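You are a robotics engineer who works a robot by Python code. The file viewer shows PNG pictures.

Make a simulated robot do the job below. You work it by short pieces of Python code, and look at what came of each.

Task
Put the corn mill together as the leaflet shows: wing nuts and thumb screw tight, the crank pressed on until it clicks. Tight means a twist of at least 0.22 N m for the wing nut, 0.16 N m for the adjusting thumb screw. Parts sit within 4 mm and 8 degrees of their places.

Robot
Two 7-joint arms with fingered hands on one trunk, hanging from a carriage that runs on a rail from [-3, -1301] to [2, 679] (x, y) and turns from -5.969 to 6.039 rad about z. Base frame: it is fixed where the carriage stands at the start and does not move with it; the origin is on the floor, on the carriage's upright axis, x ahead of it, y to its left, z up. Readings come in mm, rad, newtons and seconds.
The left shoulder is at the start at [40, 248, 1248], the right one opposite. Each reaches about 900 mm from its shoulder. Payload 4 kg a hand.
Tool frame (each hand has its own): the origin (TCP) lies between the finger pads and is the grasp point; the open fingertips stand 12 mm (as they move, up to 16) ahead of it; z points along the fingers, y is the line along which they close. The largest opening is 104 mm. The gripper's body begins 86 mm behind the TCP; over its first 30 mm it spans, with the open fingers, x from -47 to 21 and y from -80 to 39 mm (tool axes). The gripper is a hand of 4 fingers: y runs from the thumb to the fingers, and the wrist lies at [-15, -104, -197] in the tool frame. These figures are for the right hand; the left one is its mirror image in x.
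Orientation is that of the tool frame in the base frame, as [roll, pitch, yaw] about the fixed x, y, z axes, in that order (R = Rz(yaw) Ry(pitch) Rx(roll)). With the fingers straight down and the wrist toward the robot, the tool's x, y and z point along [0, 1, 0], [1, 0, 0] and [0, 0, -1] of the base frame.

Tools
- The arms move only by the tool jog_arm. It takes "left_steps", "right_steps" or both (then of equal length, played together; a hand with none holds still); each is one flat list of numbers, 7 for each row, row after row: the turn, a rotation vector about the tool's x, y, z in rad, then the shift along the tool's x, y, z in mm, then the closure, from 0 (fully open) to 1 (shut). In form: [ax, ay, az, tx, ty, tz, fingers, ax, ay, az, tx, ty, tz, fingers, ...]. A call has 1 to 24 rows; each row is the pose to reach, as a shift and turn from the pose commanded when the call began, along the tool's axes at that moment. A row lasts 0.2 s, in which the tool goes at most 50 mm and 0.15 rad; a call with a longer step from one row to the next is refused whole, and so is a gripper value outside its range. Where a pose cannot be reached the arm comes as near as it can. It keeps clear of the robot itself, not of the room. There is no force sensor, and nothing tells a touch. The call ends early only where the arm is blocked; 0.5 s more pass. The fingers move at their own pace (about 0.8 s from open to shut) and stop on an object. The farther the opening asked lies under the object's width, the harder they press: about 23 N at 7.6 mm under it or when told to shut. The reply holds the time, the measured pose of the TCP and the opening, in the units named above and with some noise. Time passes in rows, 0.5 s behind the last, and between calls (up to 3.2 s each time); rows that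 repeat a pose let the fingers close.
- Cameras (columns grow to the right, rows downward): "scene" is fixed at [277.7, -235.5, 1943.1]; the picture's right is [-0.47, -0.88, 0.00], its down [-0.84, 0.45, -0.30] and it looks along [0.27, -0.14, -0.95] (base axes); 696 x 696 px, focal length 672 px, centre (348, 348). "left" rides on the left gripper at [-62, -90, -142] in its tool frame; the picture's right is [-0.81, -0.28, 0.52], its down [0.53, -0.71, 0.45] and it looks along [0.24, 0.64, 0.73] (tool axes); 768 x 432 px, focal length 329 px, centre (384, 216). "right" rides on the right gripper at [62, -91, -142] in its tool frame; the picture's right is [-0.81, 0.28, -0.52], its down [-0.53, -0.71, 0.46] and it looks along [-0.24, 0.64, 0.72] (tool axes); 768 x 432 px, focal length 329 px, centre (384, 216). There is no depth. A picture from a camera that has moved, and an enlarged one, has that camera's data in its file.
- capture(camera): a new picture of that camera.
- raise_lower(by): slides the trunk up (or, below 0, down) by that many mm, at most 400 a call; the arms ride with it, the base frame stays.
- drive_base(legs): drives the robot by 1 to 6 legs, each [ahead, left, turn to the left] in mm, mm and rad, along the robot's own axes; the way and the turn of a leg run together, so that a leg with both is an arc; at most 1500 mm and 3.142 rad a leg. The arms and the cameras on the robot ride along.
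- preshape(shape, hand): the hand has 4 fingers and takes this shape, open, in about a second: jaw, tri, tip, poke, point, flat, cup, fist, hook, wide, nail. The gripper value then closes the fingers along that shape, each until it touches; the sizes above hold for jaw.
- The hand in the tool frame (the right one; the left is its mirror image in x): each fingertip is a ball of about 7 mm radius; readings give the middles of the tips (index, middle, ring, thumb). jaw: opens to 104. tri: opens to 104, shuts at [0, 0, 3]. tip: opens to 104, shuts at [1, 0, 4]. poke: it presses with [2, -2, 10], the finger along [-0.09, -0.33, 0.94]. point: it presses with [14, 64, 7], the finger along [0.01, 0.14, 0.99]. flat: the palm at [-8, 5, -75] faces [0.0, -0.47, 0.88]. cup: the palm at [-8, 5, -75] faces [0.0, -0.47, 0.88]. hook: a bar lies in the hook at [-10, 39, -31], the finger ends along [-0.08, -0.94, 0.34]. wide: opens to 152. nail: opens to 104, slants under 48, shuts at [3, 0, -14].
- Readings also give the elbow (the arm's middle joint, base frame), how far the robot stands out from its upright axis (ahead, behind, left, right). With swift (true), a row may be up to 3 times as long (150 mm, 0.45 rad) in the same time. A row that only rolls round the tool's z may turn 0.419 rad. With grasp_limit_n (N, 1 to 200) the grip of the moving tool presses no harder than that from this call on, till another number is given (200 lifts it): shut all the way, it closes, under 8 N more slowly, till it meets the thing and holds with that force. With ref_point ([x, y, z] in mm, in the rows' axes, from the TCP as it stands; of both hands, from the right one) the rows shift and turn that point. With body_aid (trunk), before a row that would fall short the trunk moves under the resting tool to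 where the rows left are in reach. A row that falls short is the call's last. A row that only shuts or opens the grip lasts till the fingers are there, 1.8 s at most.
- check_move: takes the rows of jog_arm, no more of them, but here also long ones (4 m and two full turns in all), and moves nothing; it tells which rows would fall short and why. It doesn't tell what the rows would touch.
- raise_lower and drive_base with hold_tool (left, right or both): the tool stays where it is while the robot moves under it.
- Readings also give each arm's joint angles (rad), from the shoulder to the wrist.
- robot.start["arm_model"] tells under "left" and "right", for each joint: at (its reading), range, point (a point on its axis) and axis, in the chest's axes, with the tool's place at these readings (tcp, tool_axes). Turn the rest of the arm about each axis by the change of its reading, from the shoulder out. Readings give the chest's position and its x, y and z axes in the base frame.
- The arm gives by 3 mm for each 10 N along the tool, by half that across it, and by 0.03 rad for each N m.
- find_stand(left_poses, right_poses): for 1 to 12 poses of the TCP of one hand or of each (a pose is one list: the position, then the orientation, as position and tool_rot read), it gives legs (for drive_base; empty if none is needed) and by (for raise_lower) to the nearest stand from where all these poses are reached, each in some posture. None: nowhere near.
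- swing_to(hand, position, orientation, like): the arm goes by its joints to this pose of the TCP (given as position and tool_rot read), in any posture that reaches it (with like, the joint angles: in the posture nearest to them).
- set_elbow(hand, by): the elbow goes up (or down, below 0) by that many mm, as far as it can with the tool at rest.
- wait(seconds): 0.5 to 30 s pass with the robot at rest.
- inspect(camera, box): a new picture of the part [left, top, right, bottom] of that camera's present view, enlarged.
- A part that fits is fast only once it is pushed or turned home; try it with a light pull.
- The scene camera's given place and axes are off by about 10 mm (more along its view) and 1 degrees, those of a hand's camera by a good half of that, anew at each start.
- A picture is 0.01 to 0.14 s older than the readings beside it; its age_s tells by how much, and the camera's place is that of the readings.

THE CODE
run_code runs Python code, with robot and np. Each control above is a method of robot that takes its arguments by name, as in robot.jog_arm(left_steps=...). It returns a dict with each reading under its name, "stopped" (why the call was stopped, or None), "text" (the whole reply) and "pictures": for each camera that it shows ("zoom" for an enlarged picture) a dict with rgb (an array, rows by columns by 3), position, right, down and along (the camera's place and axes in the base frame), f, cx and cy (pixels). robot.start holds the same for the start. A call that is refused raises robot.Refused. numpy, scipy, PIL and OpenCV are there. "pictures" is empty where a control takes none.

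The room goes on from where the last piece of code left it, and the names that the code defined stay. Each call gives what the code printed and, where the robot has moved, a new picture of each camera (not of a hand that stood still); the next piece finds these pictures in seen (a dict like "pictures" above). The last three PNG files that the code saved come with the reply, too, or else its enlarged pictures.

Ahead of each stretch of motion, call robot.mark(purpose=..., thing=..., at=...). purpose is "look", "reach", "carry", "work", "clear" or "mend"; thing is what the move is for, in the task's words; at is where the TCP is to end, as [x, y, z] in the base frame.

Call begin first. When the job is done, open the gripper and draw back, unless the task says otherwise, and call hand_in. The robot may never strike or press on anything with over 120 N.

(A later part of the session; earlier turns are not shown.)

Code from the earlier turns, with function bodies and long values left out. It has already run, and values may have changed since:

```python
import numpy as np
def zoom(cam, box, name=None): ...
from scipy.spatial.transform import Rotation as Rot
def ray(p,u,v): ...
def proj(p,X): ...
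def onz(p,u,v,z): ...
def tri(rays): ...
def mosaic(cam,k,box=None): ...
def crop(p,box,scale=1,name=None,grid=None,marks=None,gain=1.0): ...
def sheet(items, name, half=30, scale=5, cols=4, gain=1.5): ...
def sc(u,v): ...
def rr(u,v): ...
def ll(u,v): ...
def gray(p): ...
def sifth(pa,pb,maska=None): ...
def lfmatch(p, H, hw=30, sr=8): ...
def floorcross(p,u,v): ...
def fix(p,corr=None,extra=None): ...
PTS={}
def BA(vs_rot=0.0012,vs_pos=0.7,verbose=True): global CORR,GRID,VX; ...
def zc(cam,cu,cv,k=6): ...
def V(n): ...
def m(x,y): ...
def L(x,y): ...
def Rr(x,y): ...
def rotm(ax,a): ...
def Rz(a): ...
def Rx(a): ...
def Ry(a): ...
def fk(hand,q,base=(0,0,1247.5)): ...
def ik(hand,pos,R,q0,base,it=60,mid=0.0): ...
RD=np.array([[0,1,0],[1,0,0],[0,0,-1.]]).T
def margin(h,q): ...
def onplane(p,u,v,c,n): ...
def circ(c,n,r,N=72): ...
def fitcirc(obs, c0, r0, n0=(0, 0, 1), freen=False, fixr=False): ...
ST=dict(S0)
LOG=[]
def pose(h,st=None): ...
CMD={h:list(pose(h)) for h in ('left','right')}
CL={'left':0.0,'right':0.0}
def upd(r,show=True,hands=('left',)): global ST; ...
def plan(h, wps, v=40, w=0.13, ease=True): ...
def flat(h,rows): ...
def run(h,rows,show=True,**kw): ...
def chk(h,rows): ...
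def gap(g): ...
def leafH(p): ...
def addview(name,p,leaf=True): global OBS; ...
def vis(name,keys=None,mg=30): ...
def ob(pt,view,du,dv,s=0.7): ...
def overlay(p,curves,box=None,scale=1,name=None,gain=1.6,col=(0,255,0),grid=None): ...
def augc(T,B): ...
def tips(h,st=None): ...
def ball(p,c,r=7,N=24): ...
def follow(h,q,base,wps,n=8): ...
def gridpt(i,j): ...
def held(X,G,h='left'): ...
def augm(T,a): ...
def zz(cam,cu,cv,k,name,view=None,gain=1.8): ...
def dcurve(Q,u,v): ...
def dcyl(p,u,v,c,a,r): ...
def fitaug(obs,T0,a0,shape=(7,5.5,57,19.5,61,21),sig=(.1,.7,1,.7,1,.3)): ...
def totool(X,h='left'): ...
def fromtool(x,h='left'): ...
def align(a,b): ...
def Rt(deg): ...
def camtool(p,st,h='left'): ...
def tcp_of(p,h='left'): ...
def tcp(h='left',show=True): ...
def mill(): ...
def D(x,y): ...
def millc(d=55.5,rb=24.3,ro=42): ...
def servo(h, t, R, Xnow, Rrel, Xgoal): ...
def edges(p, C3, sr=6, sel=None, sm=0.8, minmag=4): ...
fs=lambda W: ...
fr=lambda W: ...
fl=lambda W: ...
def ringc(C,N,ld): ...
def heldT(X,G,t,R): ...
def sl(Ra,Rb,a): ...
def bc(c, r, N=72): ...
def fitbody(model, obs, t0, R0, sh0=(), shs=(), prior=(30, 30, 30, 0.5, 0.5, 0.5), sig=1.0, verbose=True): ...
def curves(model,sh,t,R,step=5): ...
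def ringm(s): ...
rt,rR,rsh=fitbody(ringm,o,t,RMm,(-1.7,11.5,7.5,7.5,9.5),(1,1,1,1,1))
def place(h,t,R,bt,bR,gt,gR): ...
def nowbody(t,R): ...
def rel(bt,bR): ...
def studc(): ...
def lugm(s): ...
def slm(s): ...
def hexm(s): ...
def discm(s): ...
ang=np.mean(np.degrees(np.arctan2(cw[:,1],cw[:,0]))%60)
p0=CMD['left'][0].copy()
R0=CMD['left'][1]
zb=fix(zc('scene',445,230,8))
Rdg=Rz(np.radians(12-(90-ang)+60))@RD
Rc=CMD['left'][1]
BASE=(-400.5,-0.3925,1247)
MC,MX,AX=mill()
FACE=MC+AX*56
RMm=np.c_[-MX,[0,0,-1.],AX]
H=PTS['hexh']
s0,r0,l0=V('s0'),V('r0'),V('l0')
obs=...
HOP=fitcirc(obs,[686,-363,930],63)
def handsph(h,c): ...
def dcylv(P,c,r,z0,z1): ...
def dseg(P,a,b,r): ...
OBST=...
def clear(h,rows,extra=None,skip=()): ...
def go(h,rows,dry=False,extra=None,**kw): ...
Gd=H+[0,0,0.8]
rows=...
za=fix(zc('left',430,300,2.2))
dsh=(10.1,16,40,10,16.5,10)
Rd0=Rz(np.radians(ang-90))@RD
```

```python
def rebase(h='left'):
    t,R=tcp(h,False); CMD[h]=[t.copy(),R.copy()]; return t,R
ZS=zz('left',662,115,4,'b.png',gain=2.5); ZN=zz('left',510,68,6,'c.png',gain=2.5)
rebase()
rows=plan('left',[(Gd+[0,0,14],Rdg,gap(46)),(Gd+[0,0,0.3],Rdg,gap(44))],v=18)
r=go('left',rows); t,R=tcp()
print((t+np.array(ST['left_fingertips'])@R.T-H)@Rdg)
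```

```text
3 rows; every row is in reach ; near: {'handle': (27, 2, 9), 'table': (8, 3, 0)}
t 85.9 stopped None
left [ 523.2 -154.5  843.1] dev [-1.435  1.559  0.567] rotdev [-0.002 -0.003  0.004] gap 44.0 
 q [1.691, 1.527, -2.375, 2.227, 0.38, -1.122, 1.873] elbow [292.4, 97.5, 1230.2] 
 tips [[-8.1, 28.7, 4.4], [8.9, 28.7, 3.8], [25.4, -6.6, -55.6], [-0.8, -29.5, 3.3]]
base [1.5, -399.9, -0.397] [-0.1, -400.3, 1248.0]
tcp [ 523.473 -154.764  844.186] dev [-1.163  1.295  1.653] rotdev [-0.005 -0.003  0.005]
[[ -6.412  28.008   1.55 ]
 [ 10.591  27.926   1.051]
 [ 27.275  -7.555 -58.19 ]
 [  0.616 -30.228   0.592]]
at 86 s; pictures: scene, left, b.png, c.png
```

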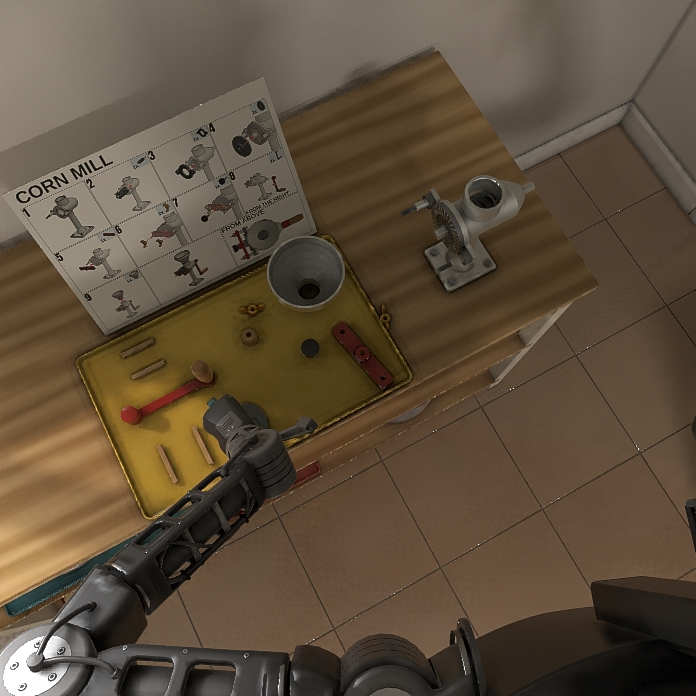

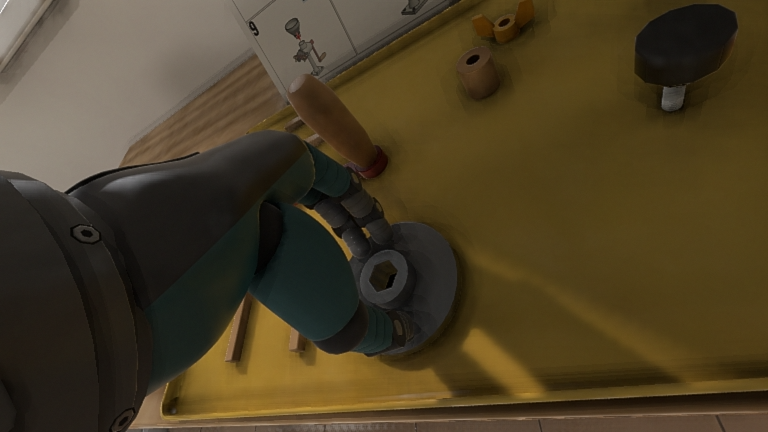

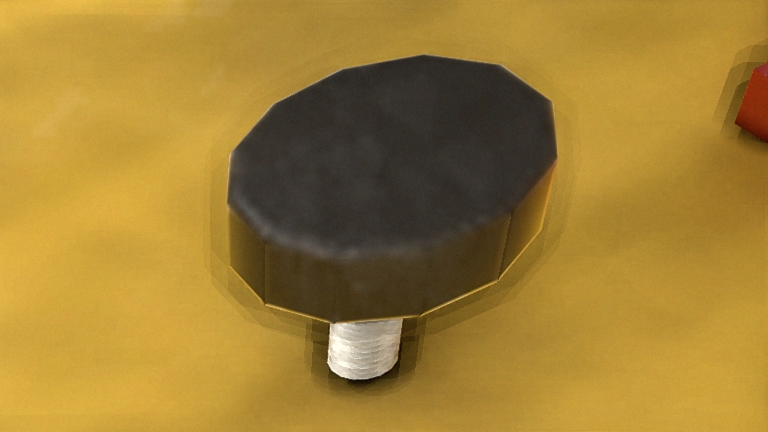

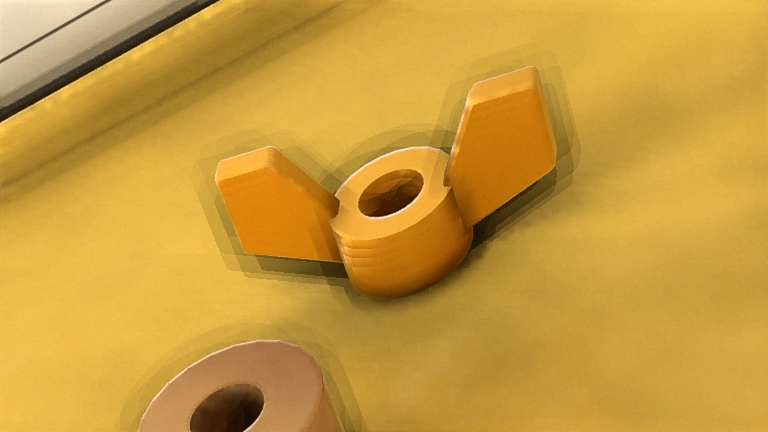

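```python
p0=CMD['left'][0]+Rdg@np.array([-1.5,1.0,2.4])
r=run('left',[(p0,Rdg,gap(40)),(p0,Rdg,gap(40)),(p0,Rdg,1.0)]); t,R=tcp()
print((t+np.array(ST['left_fingertips'])@R.T-H)@Rdg)
INH=(R.T@(H-t),R.T@Rd0); print(INH[0],np.degrees(Rot.from_matrix(INH[1]).as_rotvec()))
robot.mark(purpose='carry',thing='disc burr',at=[614,-530,1003])
r=run('left',plan('left',[(p0+[0,0,30],Rdg,1)],v=12)); t,R=tcp()
za=fix(zc('left',410,290,2.5))
_=overlay(za,curves(discm,dsh,*nowbody(t,R)),box=[0,0,768,432],scale=1.3,name='a.png',gain=2.5)
```

```text
t 87.1 stopped None
left [ 524.2 -155.7  843. ] dev [-1.827  1.505  2.867] rotdev [-0.006 -0.     0.004] gap 29.0 
 q [1.689, 1.525, -2.372, 2.222, 0.389, -1.117, 1.869] elbow [290.1, 95.7, 1232.9] 
 tips [[-8.2, 20.8, 4.3], [8.7, 20.6, 4.2], [25.4, -6.6, -55.6], [-0.3, -24.1, 3.0]]
base [1.5, -399.9, -0.397] [-0.0, -400.3, 1248.0]
tcp [ 525.051 -156.113  844.325] dev [-0.976  1.092  4.193] rotdev [-0.004  0.     0.005]
[[ -8.294  21.212   1.41 ]
 [  8.606  20.935   1.373]
 [ 25.404  -6.244 -58.409]
 [ -0.592 -23.721   0.067]]
[ 0.184 -0.376  2.893] [ 0.054  0.241 72.259]
t 88.4 stopped None
left [ 524.1 -153.   872. ] dev [-1.927  4.205  1.867] rotdev [-0.001 -0.002  0.005] gap 0.0 
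 q [1.721, 1.599, -2.316, 2.278, 0.442, -1.164, 1.772] elbow [269.3, 107.3, 1228.5] 
 tips [[-9.5, 8.9, 4.2], [8.0, 7.7, 4.0], [25.4, -6.6, -55.6], [-0.4, -7.8, 3.5]]
base [1.5, -399.9, -0.397] [-0.2, -400.3, 1247.9]
tcp [ 524.644 -155.505  872.024] dev [-1.383  1.7    1.892] rotdev [-0.001 -0.002  0.006]
a.png box [0, 0, 768, 432] scale 1.3
at 88 s; pictures: scene, left, a.png
```

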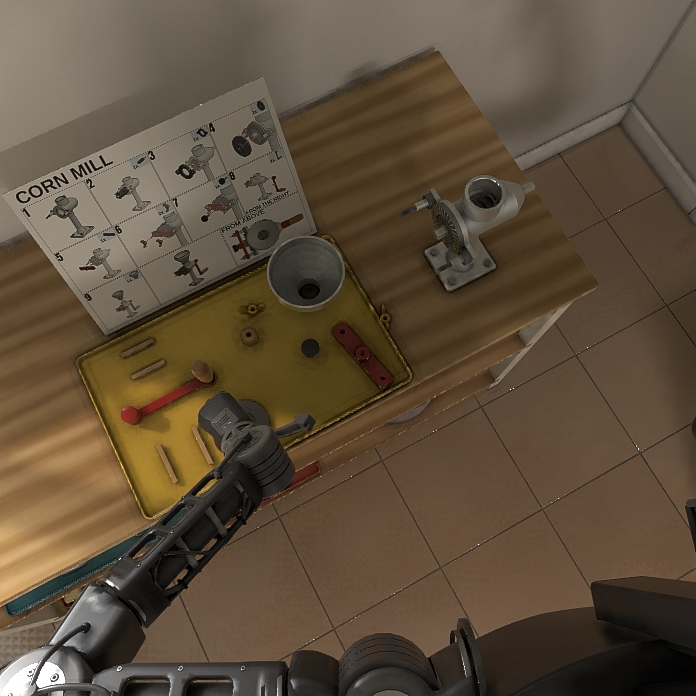

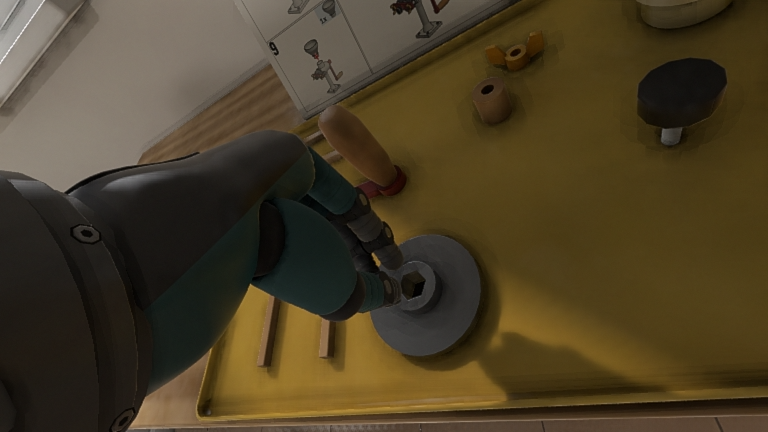

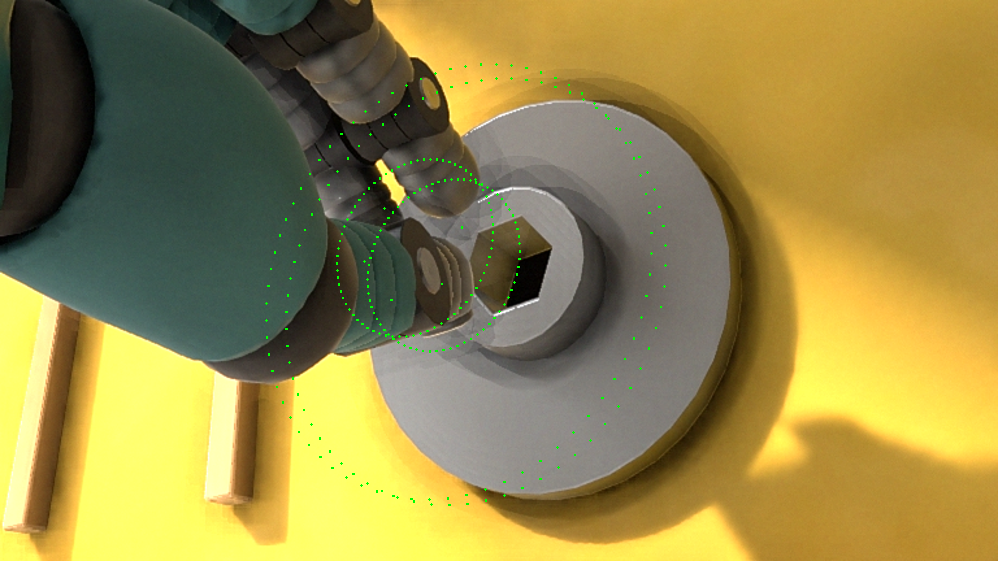

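```python
robot.mark(purpose='mend',thing='disc burr',at=[float(v) for v in Gd])
r=robot.preshape(shape='nail',hand='left'); upd(r); CL['left']=0
r=run('left',[(CMD['left'][0],Rdg,gap(42))]); t,R=tcp()
za=fix(zc('left',400,290,2))
tp=t+np.array(ST['left_fingertips'])@R.T
overlay(za,curves(discm,dsh,H,Rd0)+[ball(za,q,7) for q in tp[[0,3]]],box=[0,0,768,432],scale=1.3,name='a.png',gain=2.2)
print(r['text'])
```

```text
t 89.3 stopped None
left [ 524.3 -153.1  872. ] dev [-1.727  4.105  1.867] rotdev [-0.001 -0.002  0.005] gap 92.9 
 q [1.721, 1.597, -2.316, 2.278, 0.442, -1.162, 1.772] elbow [269.3, 107.3, 1228.5] 
 tips [[-0.9, 57.8, 3.3], [9.2, -5.3, -45.1], [25.4, -6.6, -55.6], [-0.1, -55.7, 3.0]]
base [1.5, -399.9, -0.397] [-0.1, -400.3, 1248.0]
t 91.2 stopped None
left [ 524.3 -153.1  871.9] dev [-1.727  4.105  1.767] rotdev [-0.001 -0.002  0.005] gap 43.1 
 q [1.721, 1.597, -2.316, 2.278, 0.442, -1.162, 1.772] elbow [269.3, 107.3, 1228.5] 
 tips [[-1.1, 27.4, -13.9], [9.3, -4.5, -46.8], [25.4, -6.6, -55.6], [-0.8, -29.2, -15.0]]
base [1.5, -399.9, -0.397] [-0.1, -400.3, 1248.0]
tcp [ 524.813 -155.67   872.018] dev [-1.214  1.535  1.886] rotdev [-0.002 -0.002  0.006]
a.png box [0, 0, 768, 432] scale 1.3
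time: 91.2
left_position: [524.3, -153.1, 871.9]
left_tool_rot: [3.14, 0.002, 1.87]
left_finger_gap: 43.1
left_shape: nail
left_fingertips: [[-1.1, 27.4, -13.9], [9.3, -4.5, -46.8], [25.4, -6.6, -55.6], [-0.8, -29.2, -15.0]]
left_joint angles: [1.721, 1.597, -2.316, 2.278, 0.442, -1.162, 1.772]
left_elbow: [269.3, 107.3, 1228.5]
right_position: [229.4, -891.9, 1194.4]
right_tool_rot: [3.141, 0.0, 1.178]
right_finger_gap: 103.4
right_shape: jaw
right_fingertips: [[5.8, 57.6, 3.7], [-11.2, 59.0, 3.8], [-26.9, 59.8, 0.2], [0.4, -59.7, 2.4]]
right_joint angles: [0.375, 1.138, 0.311, 2.337, 1.271, -1.864, 0.595]
right_elbow: [-103.2, -948.8, 1141.5]
left joints allow a turn about the tool's z of: [0.873, -1.571]
trunk travel left (down, up): [-449.0, 314.0]
robot x, y, heading: [1.5, -399.9, -0.397]
stands out: [476.0, 94.0, 643.0, 628.0]
chest position: [-0.1, -400.3, 1248.0]
chest axes: [[0.924, -0.3825, 0.0], [0.3825, 0.924, 0.0], [0.0, 0.0, 1.0]]
at 91 s; pictures: scene, left, a.png
```

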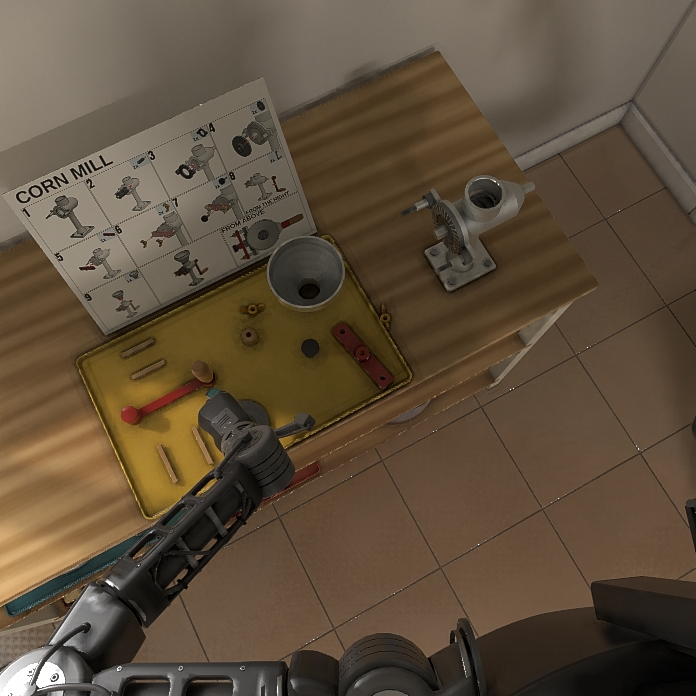

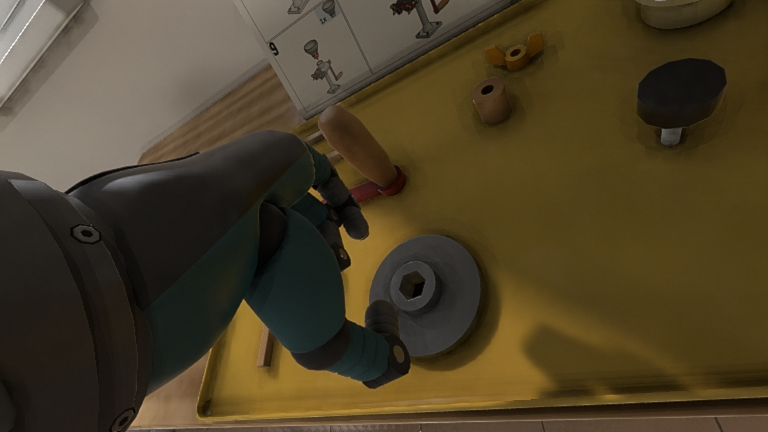

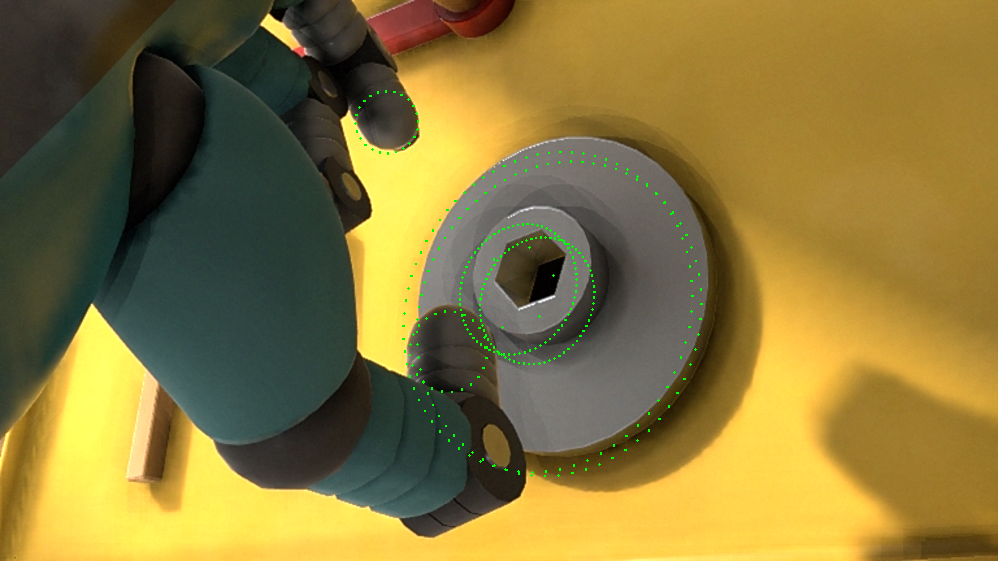

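```python
zd=zz('left',425,292,3.4,'a.png',gain=2.5)
def autofit(p,model,sh,bt,bR,keys,prior,sr=(10,4,2),mask=None,step=4):
    for s_ in sr:
        obs=[]; M=model(sh)
        for k in keys:
            name,sel=(k,None) if isinstance(k,str) else k
            C=M[name][::step]@bR.T+bt
            ok=np.ones(len(C),bool)
            if sel is not None:
                an=np.arange(len(C))*360/len(C); ok=((an-sel[0])%360)<=((sel[1]-sel[0])%360)
            if mask is not None: Q=proj(p,C); ok&=mask(Q)
            obs.append((p,name,[tuple(e) for e in edges(p,C,s_,ok)]))
        bt,bR,_=fitbody(lambda s:M,obs,bt,bR,prior=prior,verbose=(s_==sr[-1]))
    return bt,bR
H2=onz(za,530/1.3,270/1.3,H[2]); print(H2,H2-H)
overlay(zd,curves(discm,dsh,H2,Rd0),box=[0,0,768,432],scale=1.3,name='b.png',gain=2.2)
```

```text
[ 528.122 -160.067  841.433] [ 3.486 -4.008  0.   ]
b.png box [0, 0, 768, 432] scale 1.3
at 91 s; pictures: a.png, b.png
```

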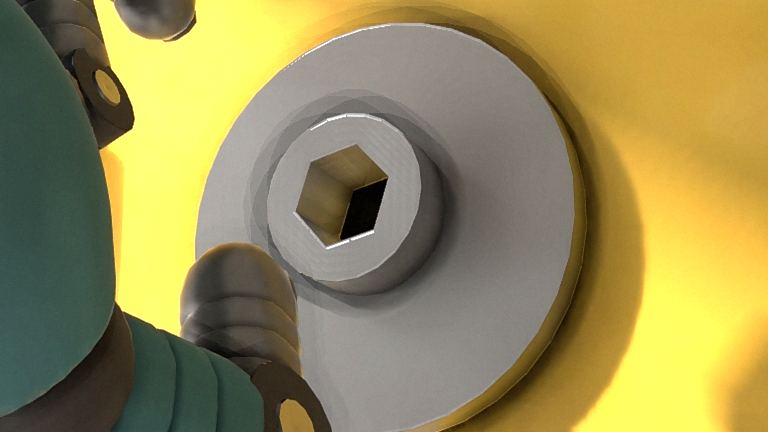

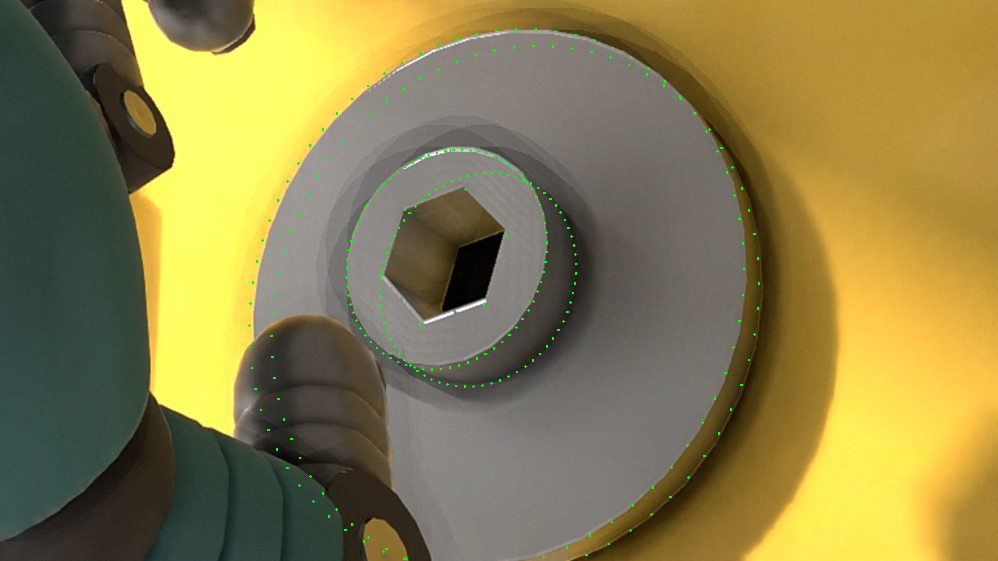

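```python
M=discm(dsh); cp=proj(zd,np.array([M[f'c{k}'] for k in range(6)])@Rd0.T+H2)
def match(p,M,bt,bR,W):
    cp=proj(p,np.array([M[f'c{k}'] for k in range(6)])@bR.T+bt); return [(p,f'c{np.linalg.norm(cp-w,axis=1).argmin()}',[w]) for w in W]
H2,Rd0,_=fitbody(lambda s:M,match(zd,M,H2,Rd0,[(357,144),(388,179),(374,231),(327,248),(295,212),(311,162)]),H2,Rd0,prior=(10,10,.05,.001,.001,1))
Rdg=Rd0@Rz(np.radians(-72)); print(np.degrees(np.arctan2(Rdg[1,1],Rdg[0,1])))
rebase()
tipmid=np.array([-0.9,-0.9,-14.5])
Gd=H2+[0,0,-2.6]-Rdg@tipmid; print(Gd)
r=go('left',plan('left',[(Gd+[0,0,16],Rdg,gap(42)),(Gd,Rdg,gap(42))],v=14)); t,R=tcp()
print((t+np.array(ST['left_fingertips'])@R.T-H2)@Rdg)
za=zz('left',360,280,2.5,'a.png',gain=2.5)
```

```text
t [ 528.369 -160.196  841.43 ] rot vs R0 (deg) [-0.002 -0.001 -2.166] shape [] rms 0.73 sd [0.091 0.104 0.05 ] [0.057 0.057 0.534]
19.00246898755149
[ 528.927 -159.053  824.33 ]
4 rows; every row is in reach ; near: {'handle': (24, 4, 9), 'table': (-11, 4, 5)}
t 92.3 stopped None
left [ 529.4 -155.9  824.8] dev [0.473 3.153 0.47 ] rotdev [ 0.001  0.002 -0.006] gap 43.2 
 q [1.581, 1.466, -2.302, 2.176, 0.377, -1.121, 1.937] elbow [307.4, 87.6, 1226.7] 
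 tips [[-1.1, 27.4, -13.9], [9.3, -4.5, -46.8], [25.4, -6.6, -55.6], [-0.8, -29.2, -15.0]]
base [1.5, -399.9, -0.397] [-0.4, -400.8, 1244.8]
tcp [ 528.648 -157.616  825.086] dev [-0.279  1.436  0.756] rotdev [ 0.     0.    -0.008]
[[  1.036  28.498   2.451]
 [ 11.674  -3.313 -30.459]
 [ 27.788  -5.287 -39.263]
 [  1.77  -28.098   1.336]]
at 92 s; pictures: scene, left, a.png
```

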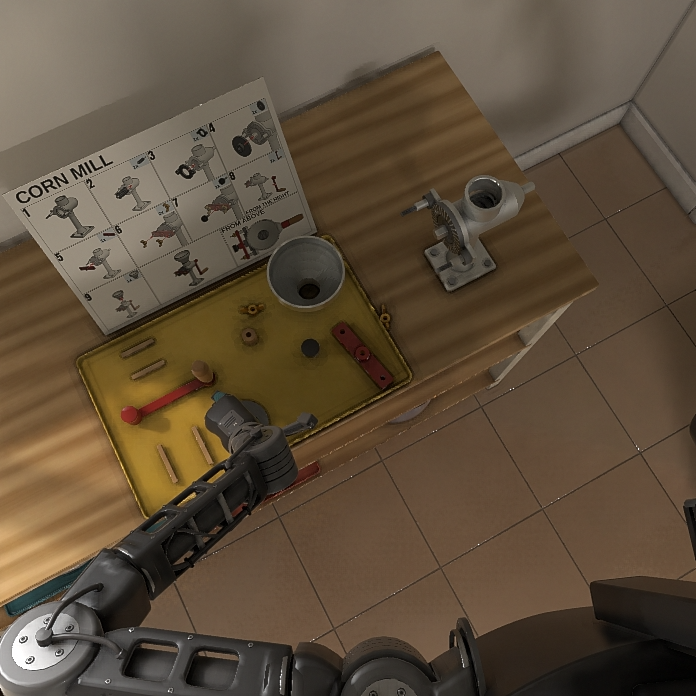

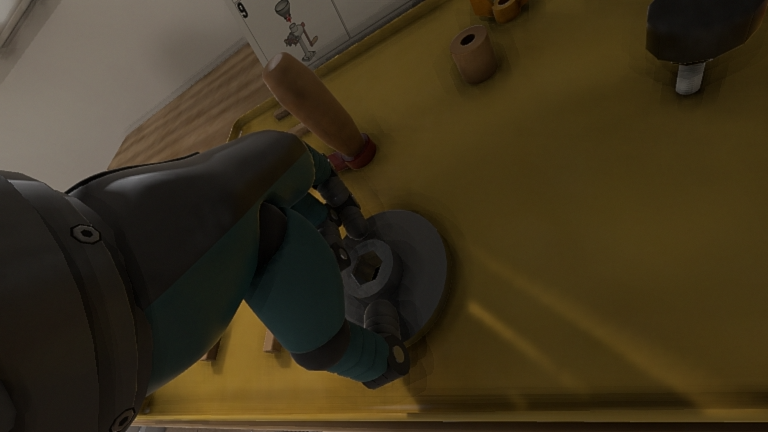

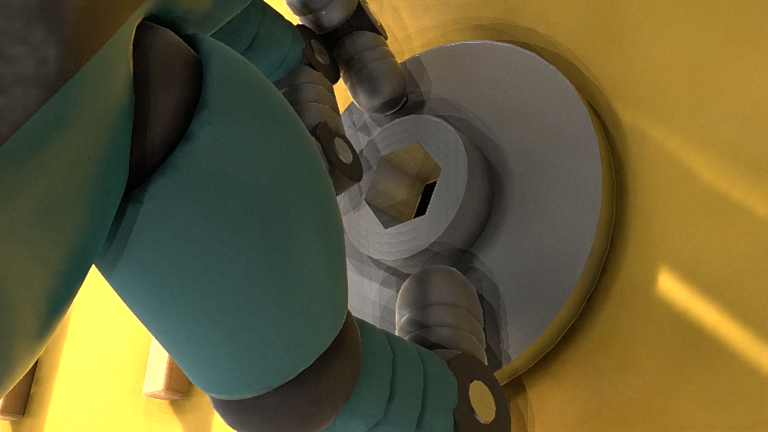

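```python
p0=CMD['left'][0]+Rdg@np.array([-1.4,0,2.2])
r=run('left',[(p0,Rdg,gap(42)),(p0,Rdg,gap(42)),(p0,Rdg,1.0)],grasp_limit_n=12); t,R=tcp()
print((t+np.array(ST['left_fingertips'])@R.T-H2)@Rdg)
za=fix(zc('left',360,280,2.5))
_=overlay(za,curves(discm,dsh,H2,Rd0),box=[0,0,768,432],scale=1.3,name='a.png',gain=2.5)
```

```text
t 93.5 stopped None
left [ 530.2 -157.5  824.2] dev [0.817 2.876 2.07 ] rotdev [-0.    -0.003 -0.003] gap 33.3 
 q [1.58, 1.457, -2.302, 2.173, 0.375, -1.122, 1.948] elbow [309.8, 87.1, 1224.1] 
 tips [[-2.3, 22.4, -14.6], [9.3, -4.5, -46.8], [25.4, -6.6, -55.6], [-1.9, -25.4, -14.9]]
base [1.5, -399.9, -0.397] [-0.4, -400.5, 1244.7]
tcp [ 531.17  -157.193  823.105] dev [1.787 3.184 0.976] rotdev [ 0.002 -0.002 -0.005]
[[ -0.491  25.974   3.664]
 [ 11.209  -0.961 -28.471]
 [ 27.311  -3.009 -37.28 ]
 [  0.136 -21.824   3.497]]
a.png box [0, 0, 768, 432] scale 1.3
at 93 s; pictures: scene, left, a.png
```

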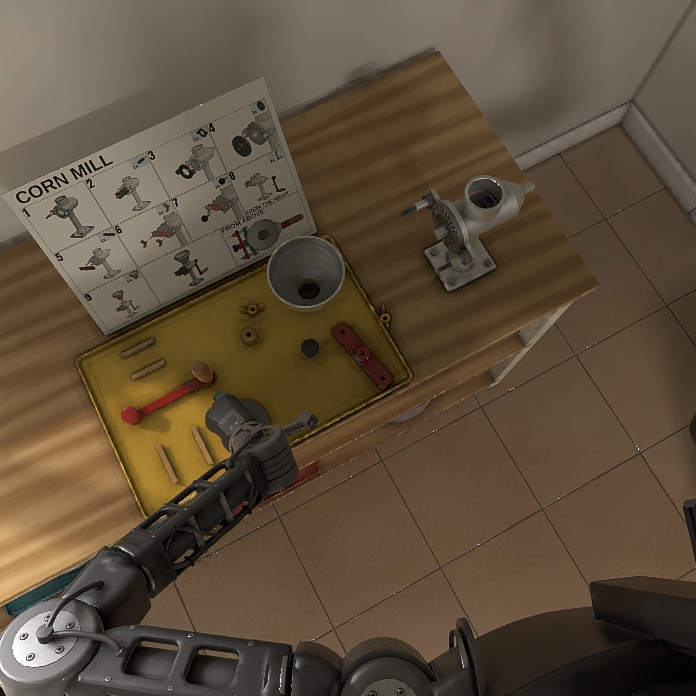

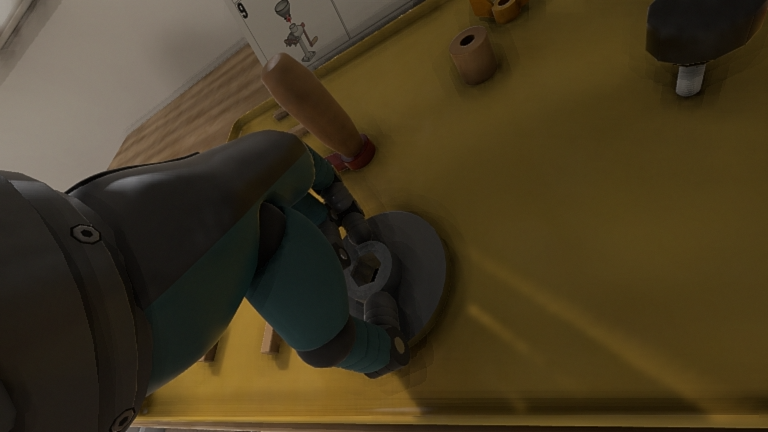

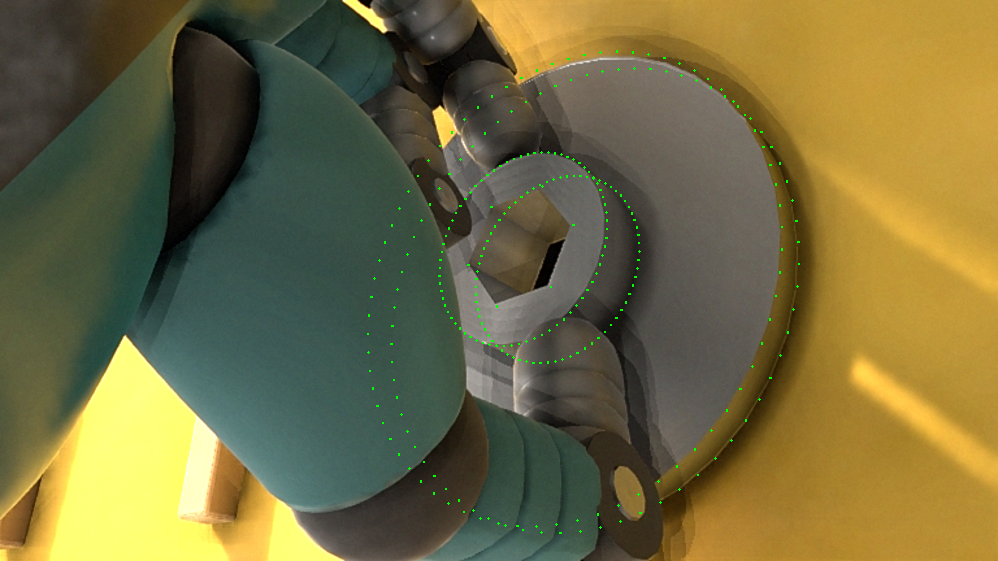

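```python
INH=(R.T@(H2-t),R.T@Rd0)
robot.mark(purpose='carry',thing='disc burr',at=[614,-545,1003])
r=run('left',[(p0+[0,0,z],Rdg,1) for z in (4,10,17,24)]); t,R=tcp()
za=fix(zc('left',370,280,2.5))
_=overlay(za,curves(discm,dsh,*nowbody(t,R)),box=[0,0,768,432],scale=1.3,name='a.png',gain=2.5)
```

```text
t 94.8 stopped None
left [ 528.3 -159.4  845.6] dev [-1.083  0.976 -0.53 ] rotdev [ 0.002  0.003 -0.006] gap 9.6 
 q [1.555, 1.511, -2.204, 2.224, 0.426, -1.161, 1.866] elbow [295.0, 94.7, 1221.7] 
 tips [[-3.8, 7.4, -14.0], [9.2, -4.3, -49.2], [25.1, -6.6, -56.3], [-2.9, -15.9, -14.4]]
base [1.5, -399.9, -0.397] [-2.2, -399.8, 1242.8]
tcp [ 529.259 -159.705  846.313] dev [-0.124  0.671  0.183] rotdev [-0.001  0.001 -0.005]
a.png box [0, 0, 768, 432] scale 1.3
at 95 s; pictures: scene, left, a.png
```

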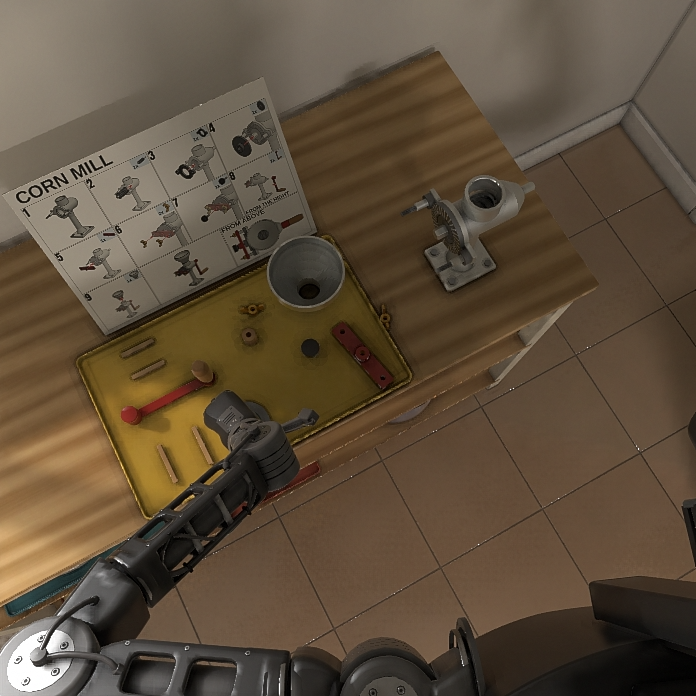

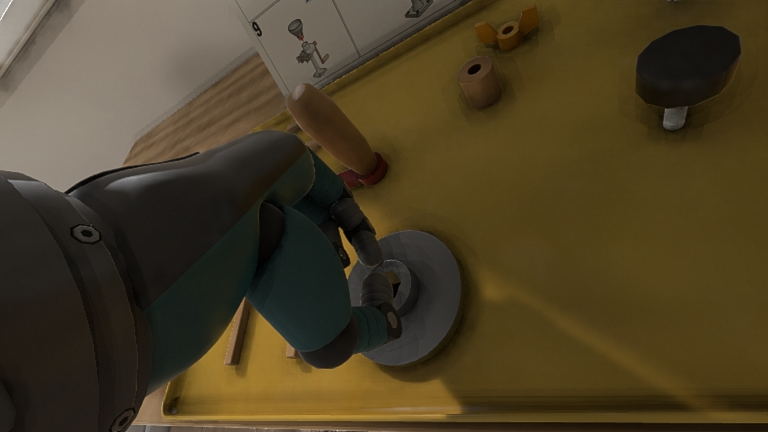

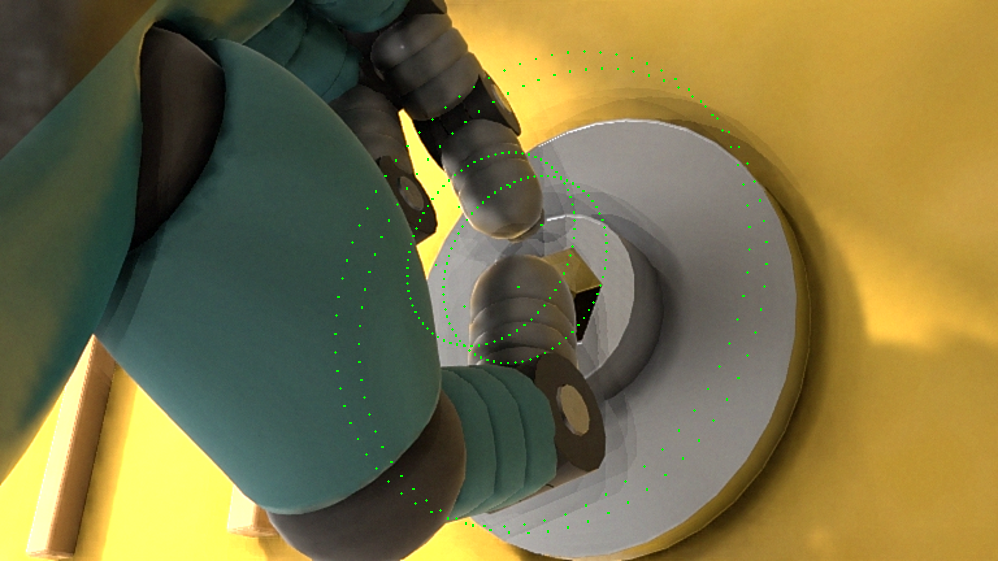

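```python
robot.mark(purpose='mend',thing='disc burr',at=[528,-160,844])
p0=CMD['left'][0]+[0,0,22]
r=run('left',[(CMD['left'][0]+[0,0,12],Rdg,gap(30)),(p0,Rdg,gap(50))],show=False,grasp_limit_n=200)
r=robot.preshape(shape='tri',hand='left'); upd(r); CL['left']=0; t,R=tcp()
zd=fix(zc('left',420,292,3.4))
_=overlay(zd,curves(discm,dsh,H2,Rd0),box=[0,0,768,432],scale=1.3,name='b.png',gain=2.2)
```

```text
t 96.8 stopped None
left [ 529.7 -159.   867.1] dev [ 0.317  1.376 -1.03 ] rotdev [ 0.002  0.002 -0.006] gap 96.9 
 q [1.58, 1.555, -2.166, 2.26, 0.469, -1.19, 1.805] elbow [284.1, 96.9, 1223.0] 
 tips [[-8.1, 54.8, 4.0], [9.2, 54.3, 3.7], [24.1, -6.1, -55.1], [-2.8, -57.7, 1.8]]
base [1.5, -399.9, -0.397] [-2.2, -399.7, 1242.8]
tcp [ 528.615 -159.45   866.542] dev [-0.768  0.926 -1.587] rotdev [ 0.001  0.003 -0.006]
b.png box [0, 0, 768, 432] scale 1.3
at 98 s; pictures: scene, left, b.png
```

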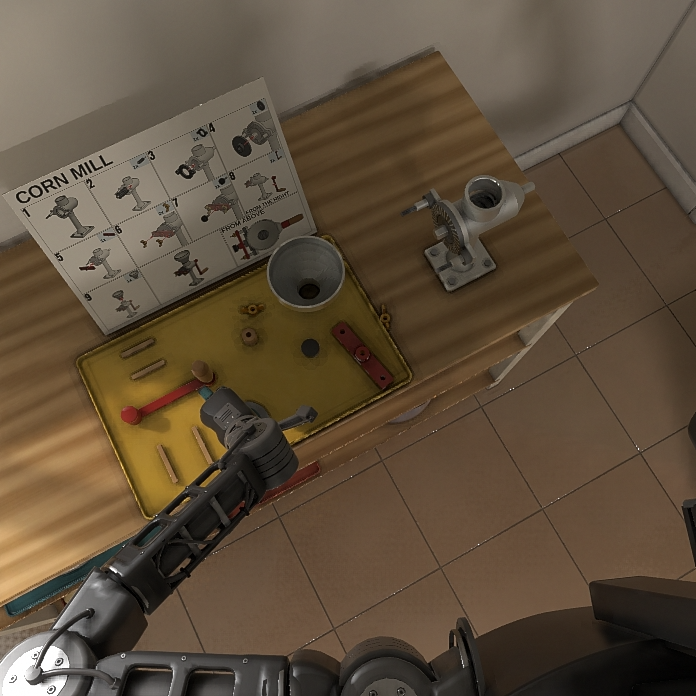

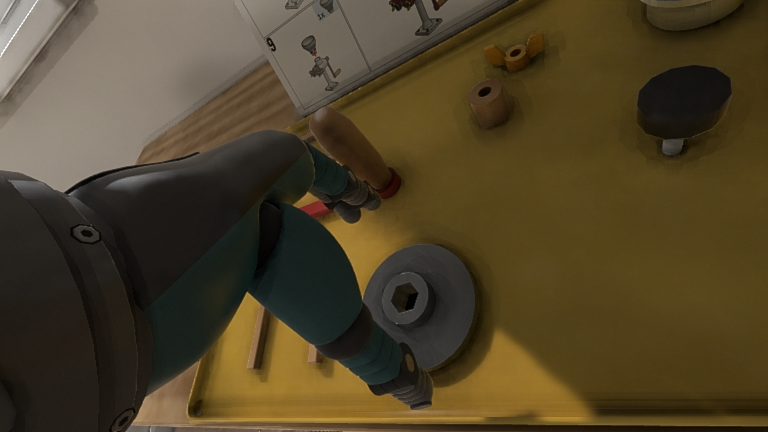

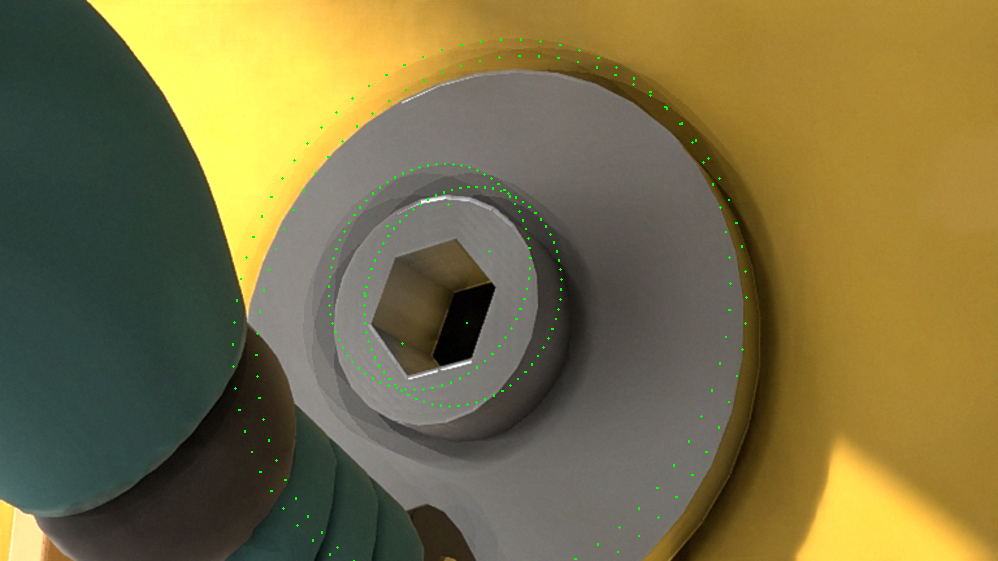

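```python
W=[(x/1.3,y/1.3) for x,y in [(456,239),(495,287),(471,362),(409,378),(370,324),(395,258)]]
H2=onz(zd,*np.mean(W,0),H2[2])
H2,Rd0,_=fitbody(lambda s:M,match(zd,M,H2,Rd0,W),H2,Rd0,prior=(10,10,.05,.001,.001,1))
Rdg=Rd0@Rz(np.radians(-72))
rebase()
Gd=H2+[0,0,1.8]+Rdg@np.array([0,1.0,0]); print(Gd)
r=go('left',[(Gd+[0,0,22],Rdg,gap(70)),(Gd+[0,0,18],Rdg,gap(42)),(Gd+[0,0,10],Rdg,gap(42)),(Gd+[0,0,3],Rdg,gap(42)),(Gd,Rdg,gap(42))]); t,R=tcp()
print((t+np.array(ST['left_fingertips'])@R.T-H2)@Rdg)
```

```text
t [ 523.356 -160.977  841.427] rot vs R0 (deg) [-0.003 -0.003  1.714] shape [] rms 0.85 sd [0.094 0.113 0.05 ] [0.057 0.057 0.567]
[ 524.311 -160.68   843.227]
5 rows; every row is in reach ; near: {'handle': (22, 1, 6), 'table': (8, 5, 5)}
t 101.5 stopped None
left [ 525.3 -160.4  844.5] dev [0.989 0.28  1.273] rotdev [0.    0.004 0.002] gap 38.4 
 q [1.531, 1.518, -2.19, 2.231, 0.41, -1.148, 1.857] elbow [294.8, 95.9, 1223.6] 
 tips [[-7.6, 26.7, 3.8], [8.7, 27.5, 2.5], [24.8, -7.2, -56.5], [0.0, -24.4, 1.9]]
base [1.5, -399.9, -0.397] [-2.3, -399.8, 1242.8]
tcp [ 526.9   -160.43   844.423] dev [2.589 0.25  1.196] rotdev [0.001 0.003 0.002]
[[ -8.077  30.251   0.877]
 [  8.222  31.026  -0.455]
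 [ 24.142  -3.575 -59.562]
 [ -0.569 -20.858  -1.149]]
at 102 s; pictures: scene, left
```

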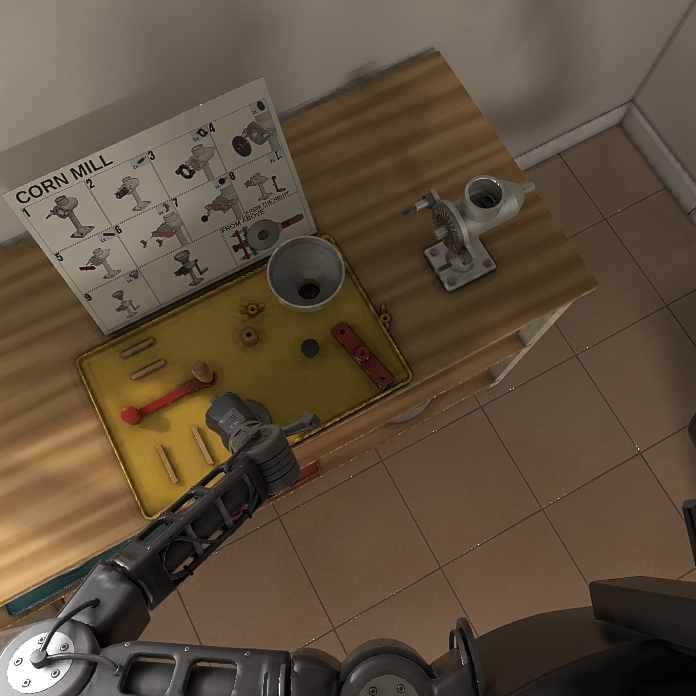

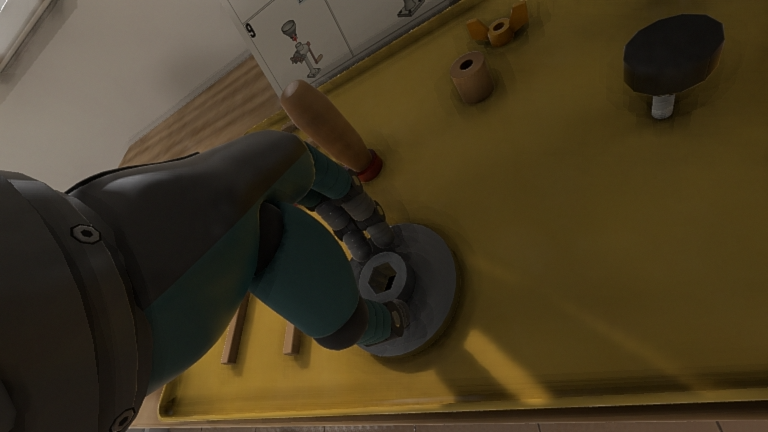

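```python
zd=fix(zc('left',395,280,3.4)); tp=t+np.array(ST['left_fingertips'])@R.T
_=overlay(zd,curves(discm,dsh,H2,Rd0)+[ball(zd,q,7) for q in tp[[0,1,3]]],box=[0,0,768,432],scale=1.3,name='b.png',gain=2.5)
```

```text
b.png box [0, 0, 768, 432] scale 1.3
at 102 s; pictures: b.png
```

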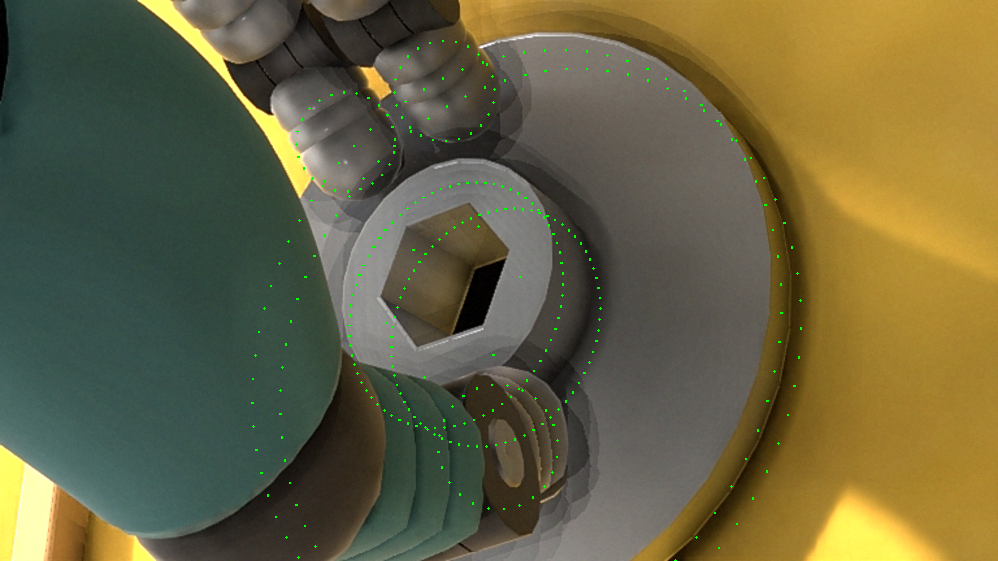

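```python
W=[(x/1.3,y/1.3) for x,y in [(470,203),(509,250),(483,328),(419,350),(379,297),(406,227)]]
H2=onz(zd,*np.mean(W,0),H2[2])
H2,Rd0,_=fitbody(lambda s:M,match(zd,M,H2,Rd0,W),H2,Rd0,prior=(10,10,.05,.001,.001,1))
p0=CMD['left'][0]+[0,0,-2.2]
r=run('left',[(p0,Rdg,gap(38))]+[(p0,Rdg,1.0)]*6); t,R=tcp()
q=(t+np.array(ST['left_fingertips'])@R.T-H2)@Rdg; print(q,np.linalg.norm(q[:,:2],axis=1))
zd=fix(zc('left',395,280,3.4)); tp=t+np.array(ST['left_fingertips'])@R.T
_=overlay(zd,curves(discm,dsh,H2,Rd0)+[ball(zd,q,7) for q in tp[[0,1,3]]],box=[0,0,768,432],scale=1.3,name='b.png',gain=2.5)
```

```text
t [ 527.094 -159.725  841.424] rot vs R0 (deg) [-0.002 -0.002 -0.254] shape [] rms 0.7 sd [0.086 0.103 0.05 ] [0.057 0.057 0.508]
t 103.4 stopped None
left [ 525.4 -161.1  843.3] dev [ 1.089 -0.42   2.273] rotdev [-0.     0.001  0.001] gap 21.3 
 q [1.527, 1.517, -2.19, 2.229, 0.403, -1.147, 1.862] elbow [294.8, 95.9, 1223.6] 
 tips [[-9.3, 17.1, 4.1], [11.0, 16.9, 2.9], [24.5, -6.9, -61.9], [-0.2, -18.9, 2.8]]
base [1.5, -399.9, -0.397] [-2.2, -399.7, 1242.8]
tcp [ 525.705 -160.583  843.97 ] dev [1.394 0.097 2.944] rotdev [ 0.001 -0.001  0.001]
[[ -9.686  15.532   1.546]
 [ 10.613  15.309   0.339]
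 [ 24.064  -8.548 -64.45 ]
 [ -0.626 -20.479   0.266]] [18.305 18.628 25.537 20.489]
b.png box [0, 0, 768, 432] scale 1.3
at 103 s; pictures: scene, left, b.png
```

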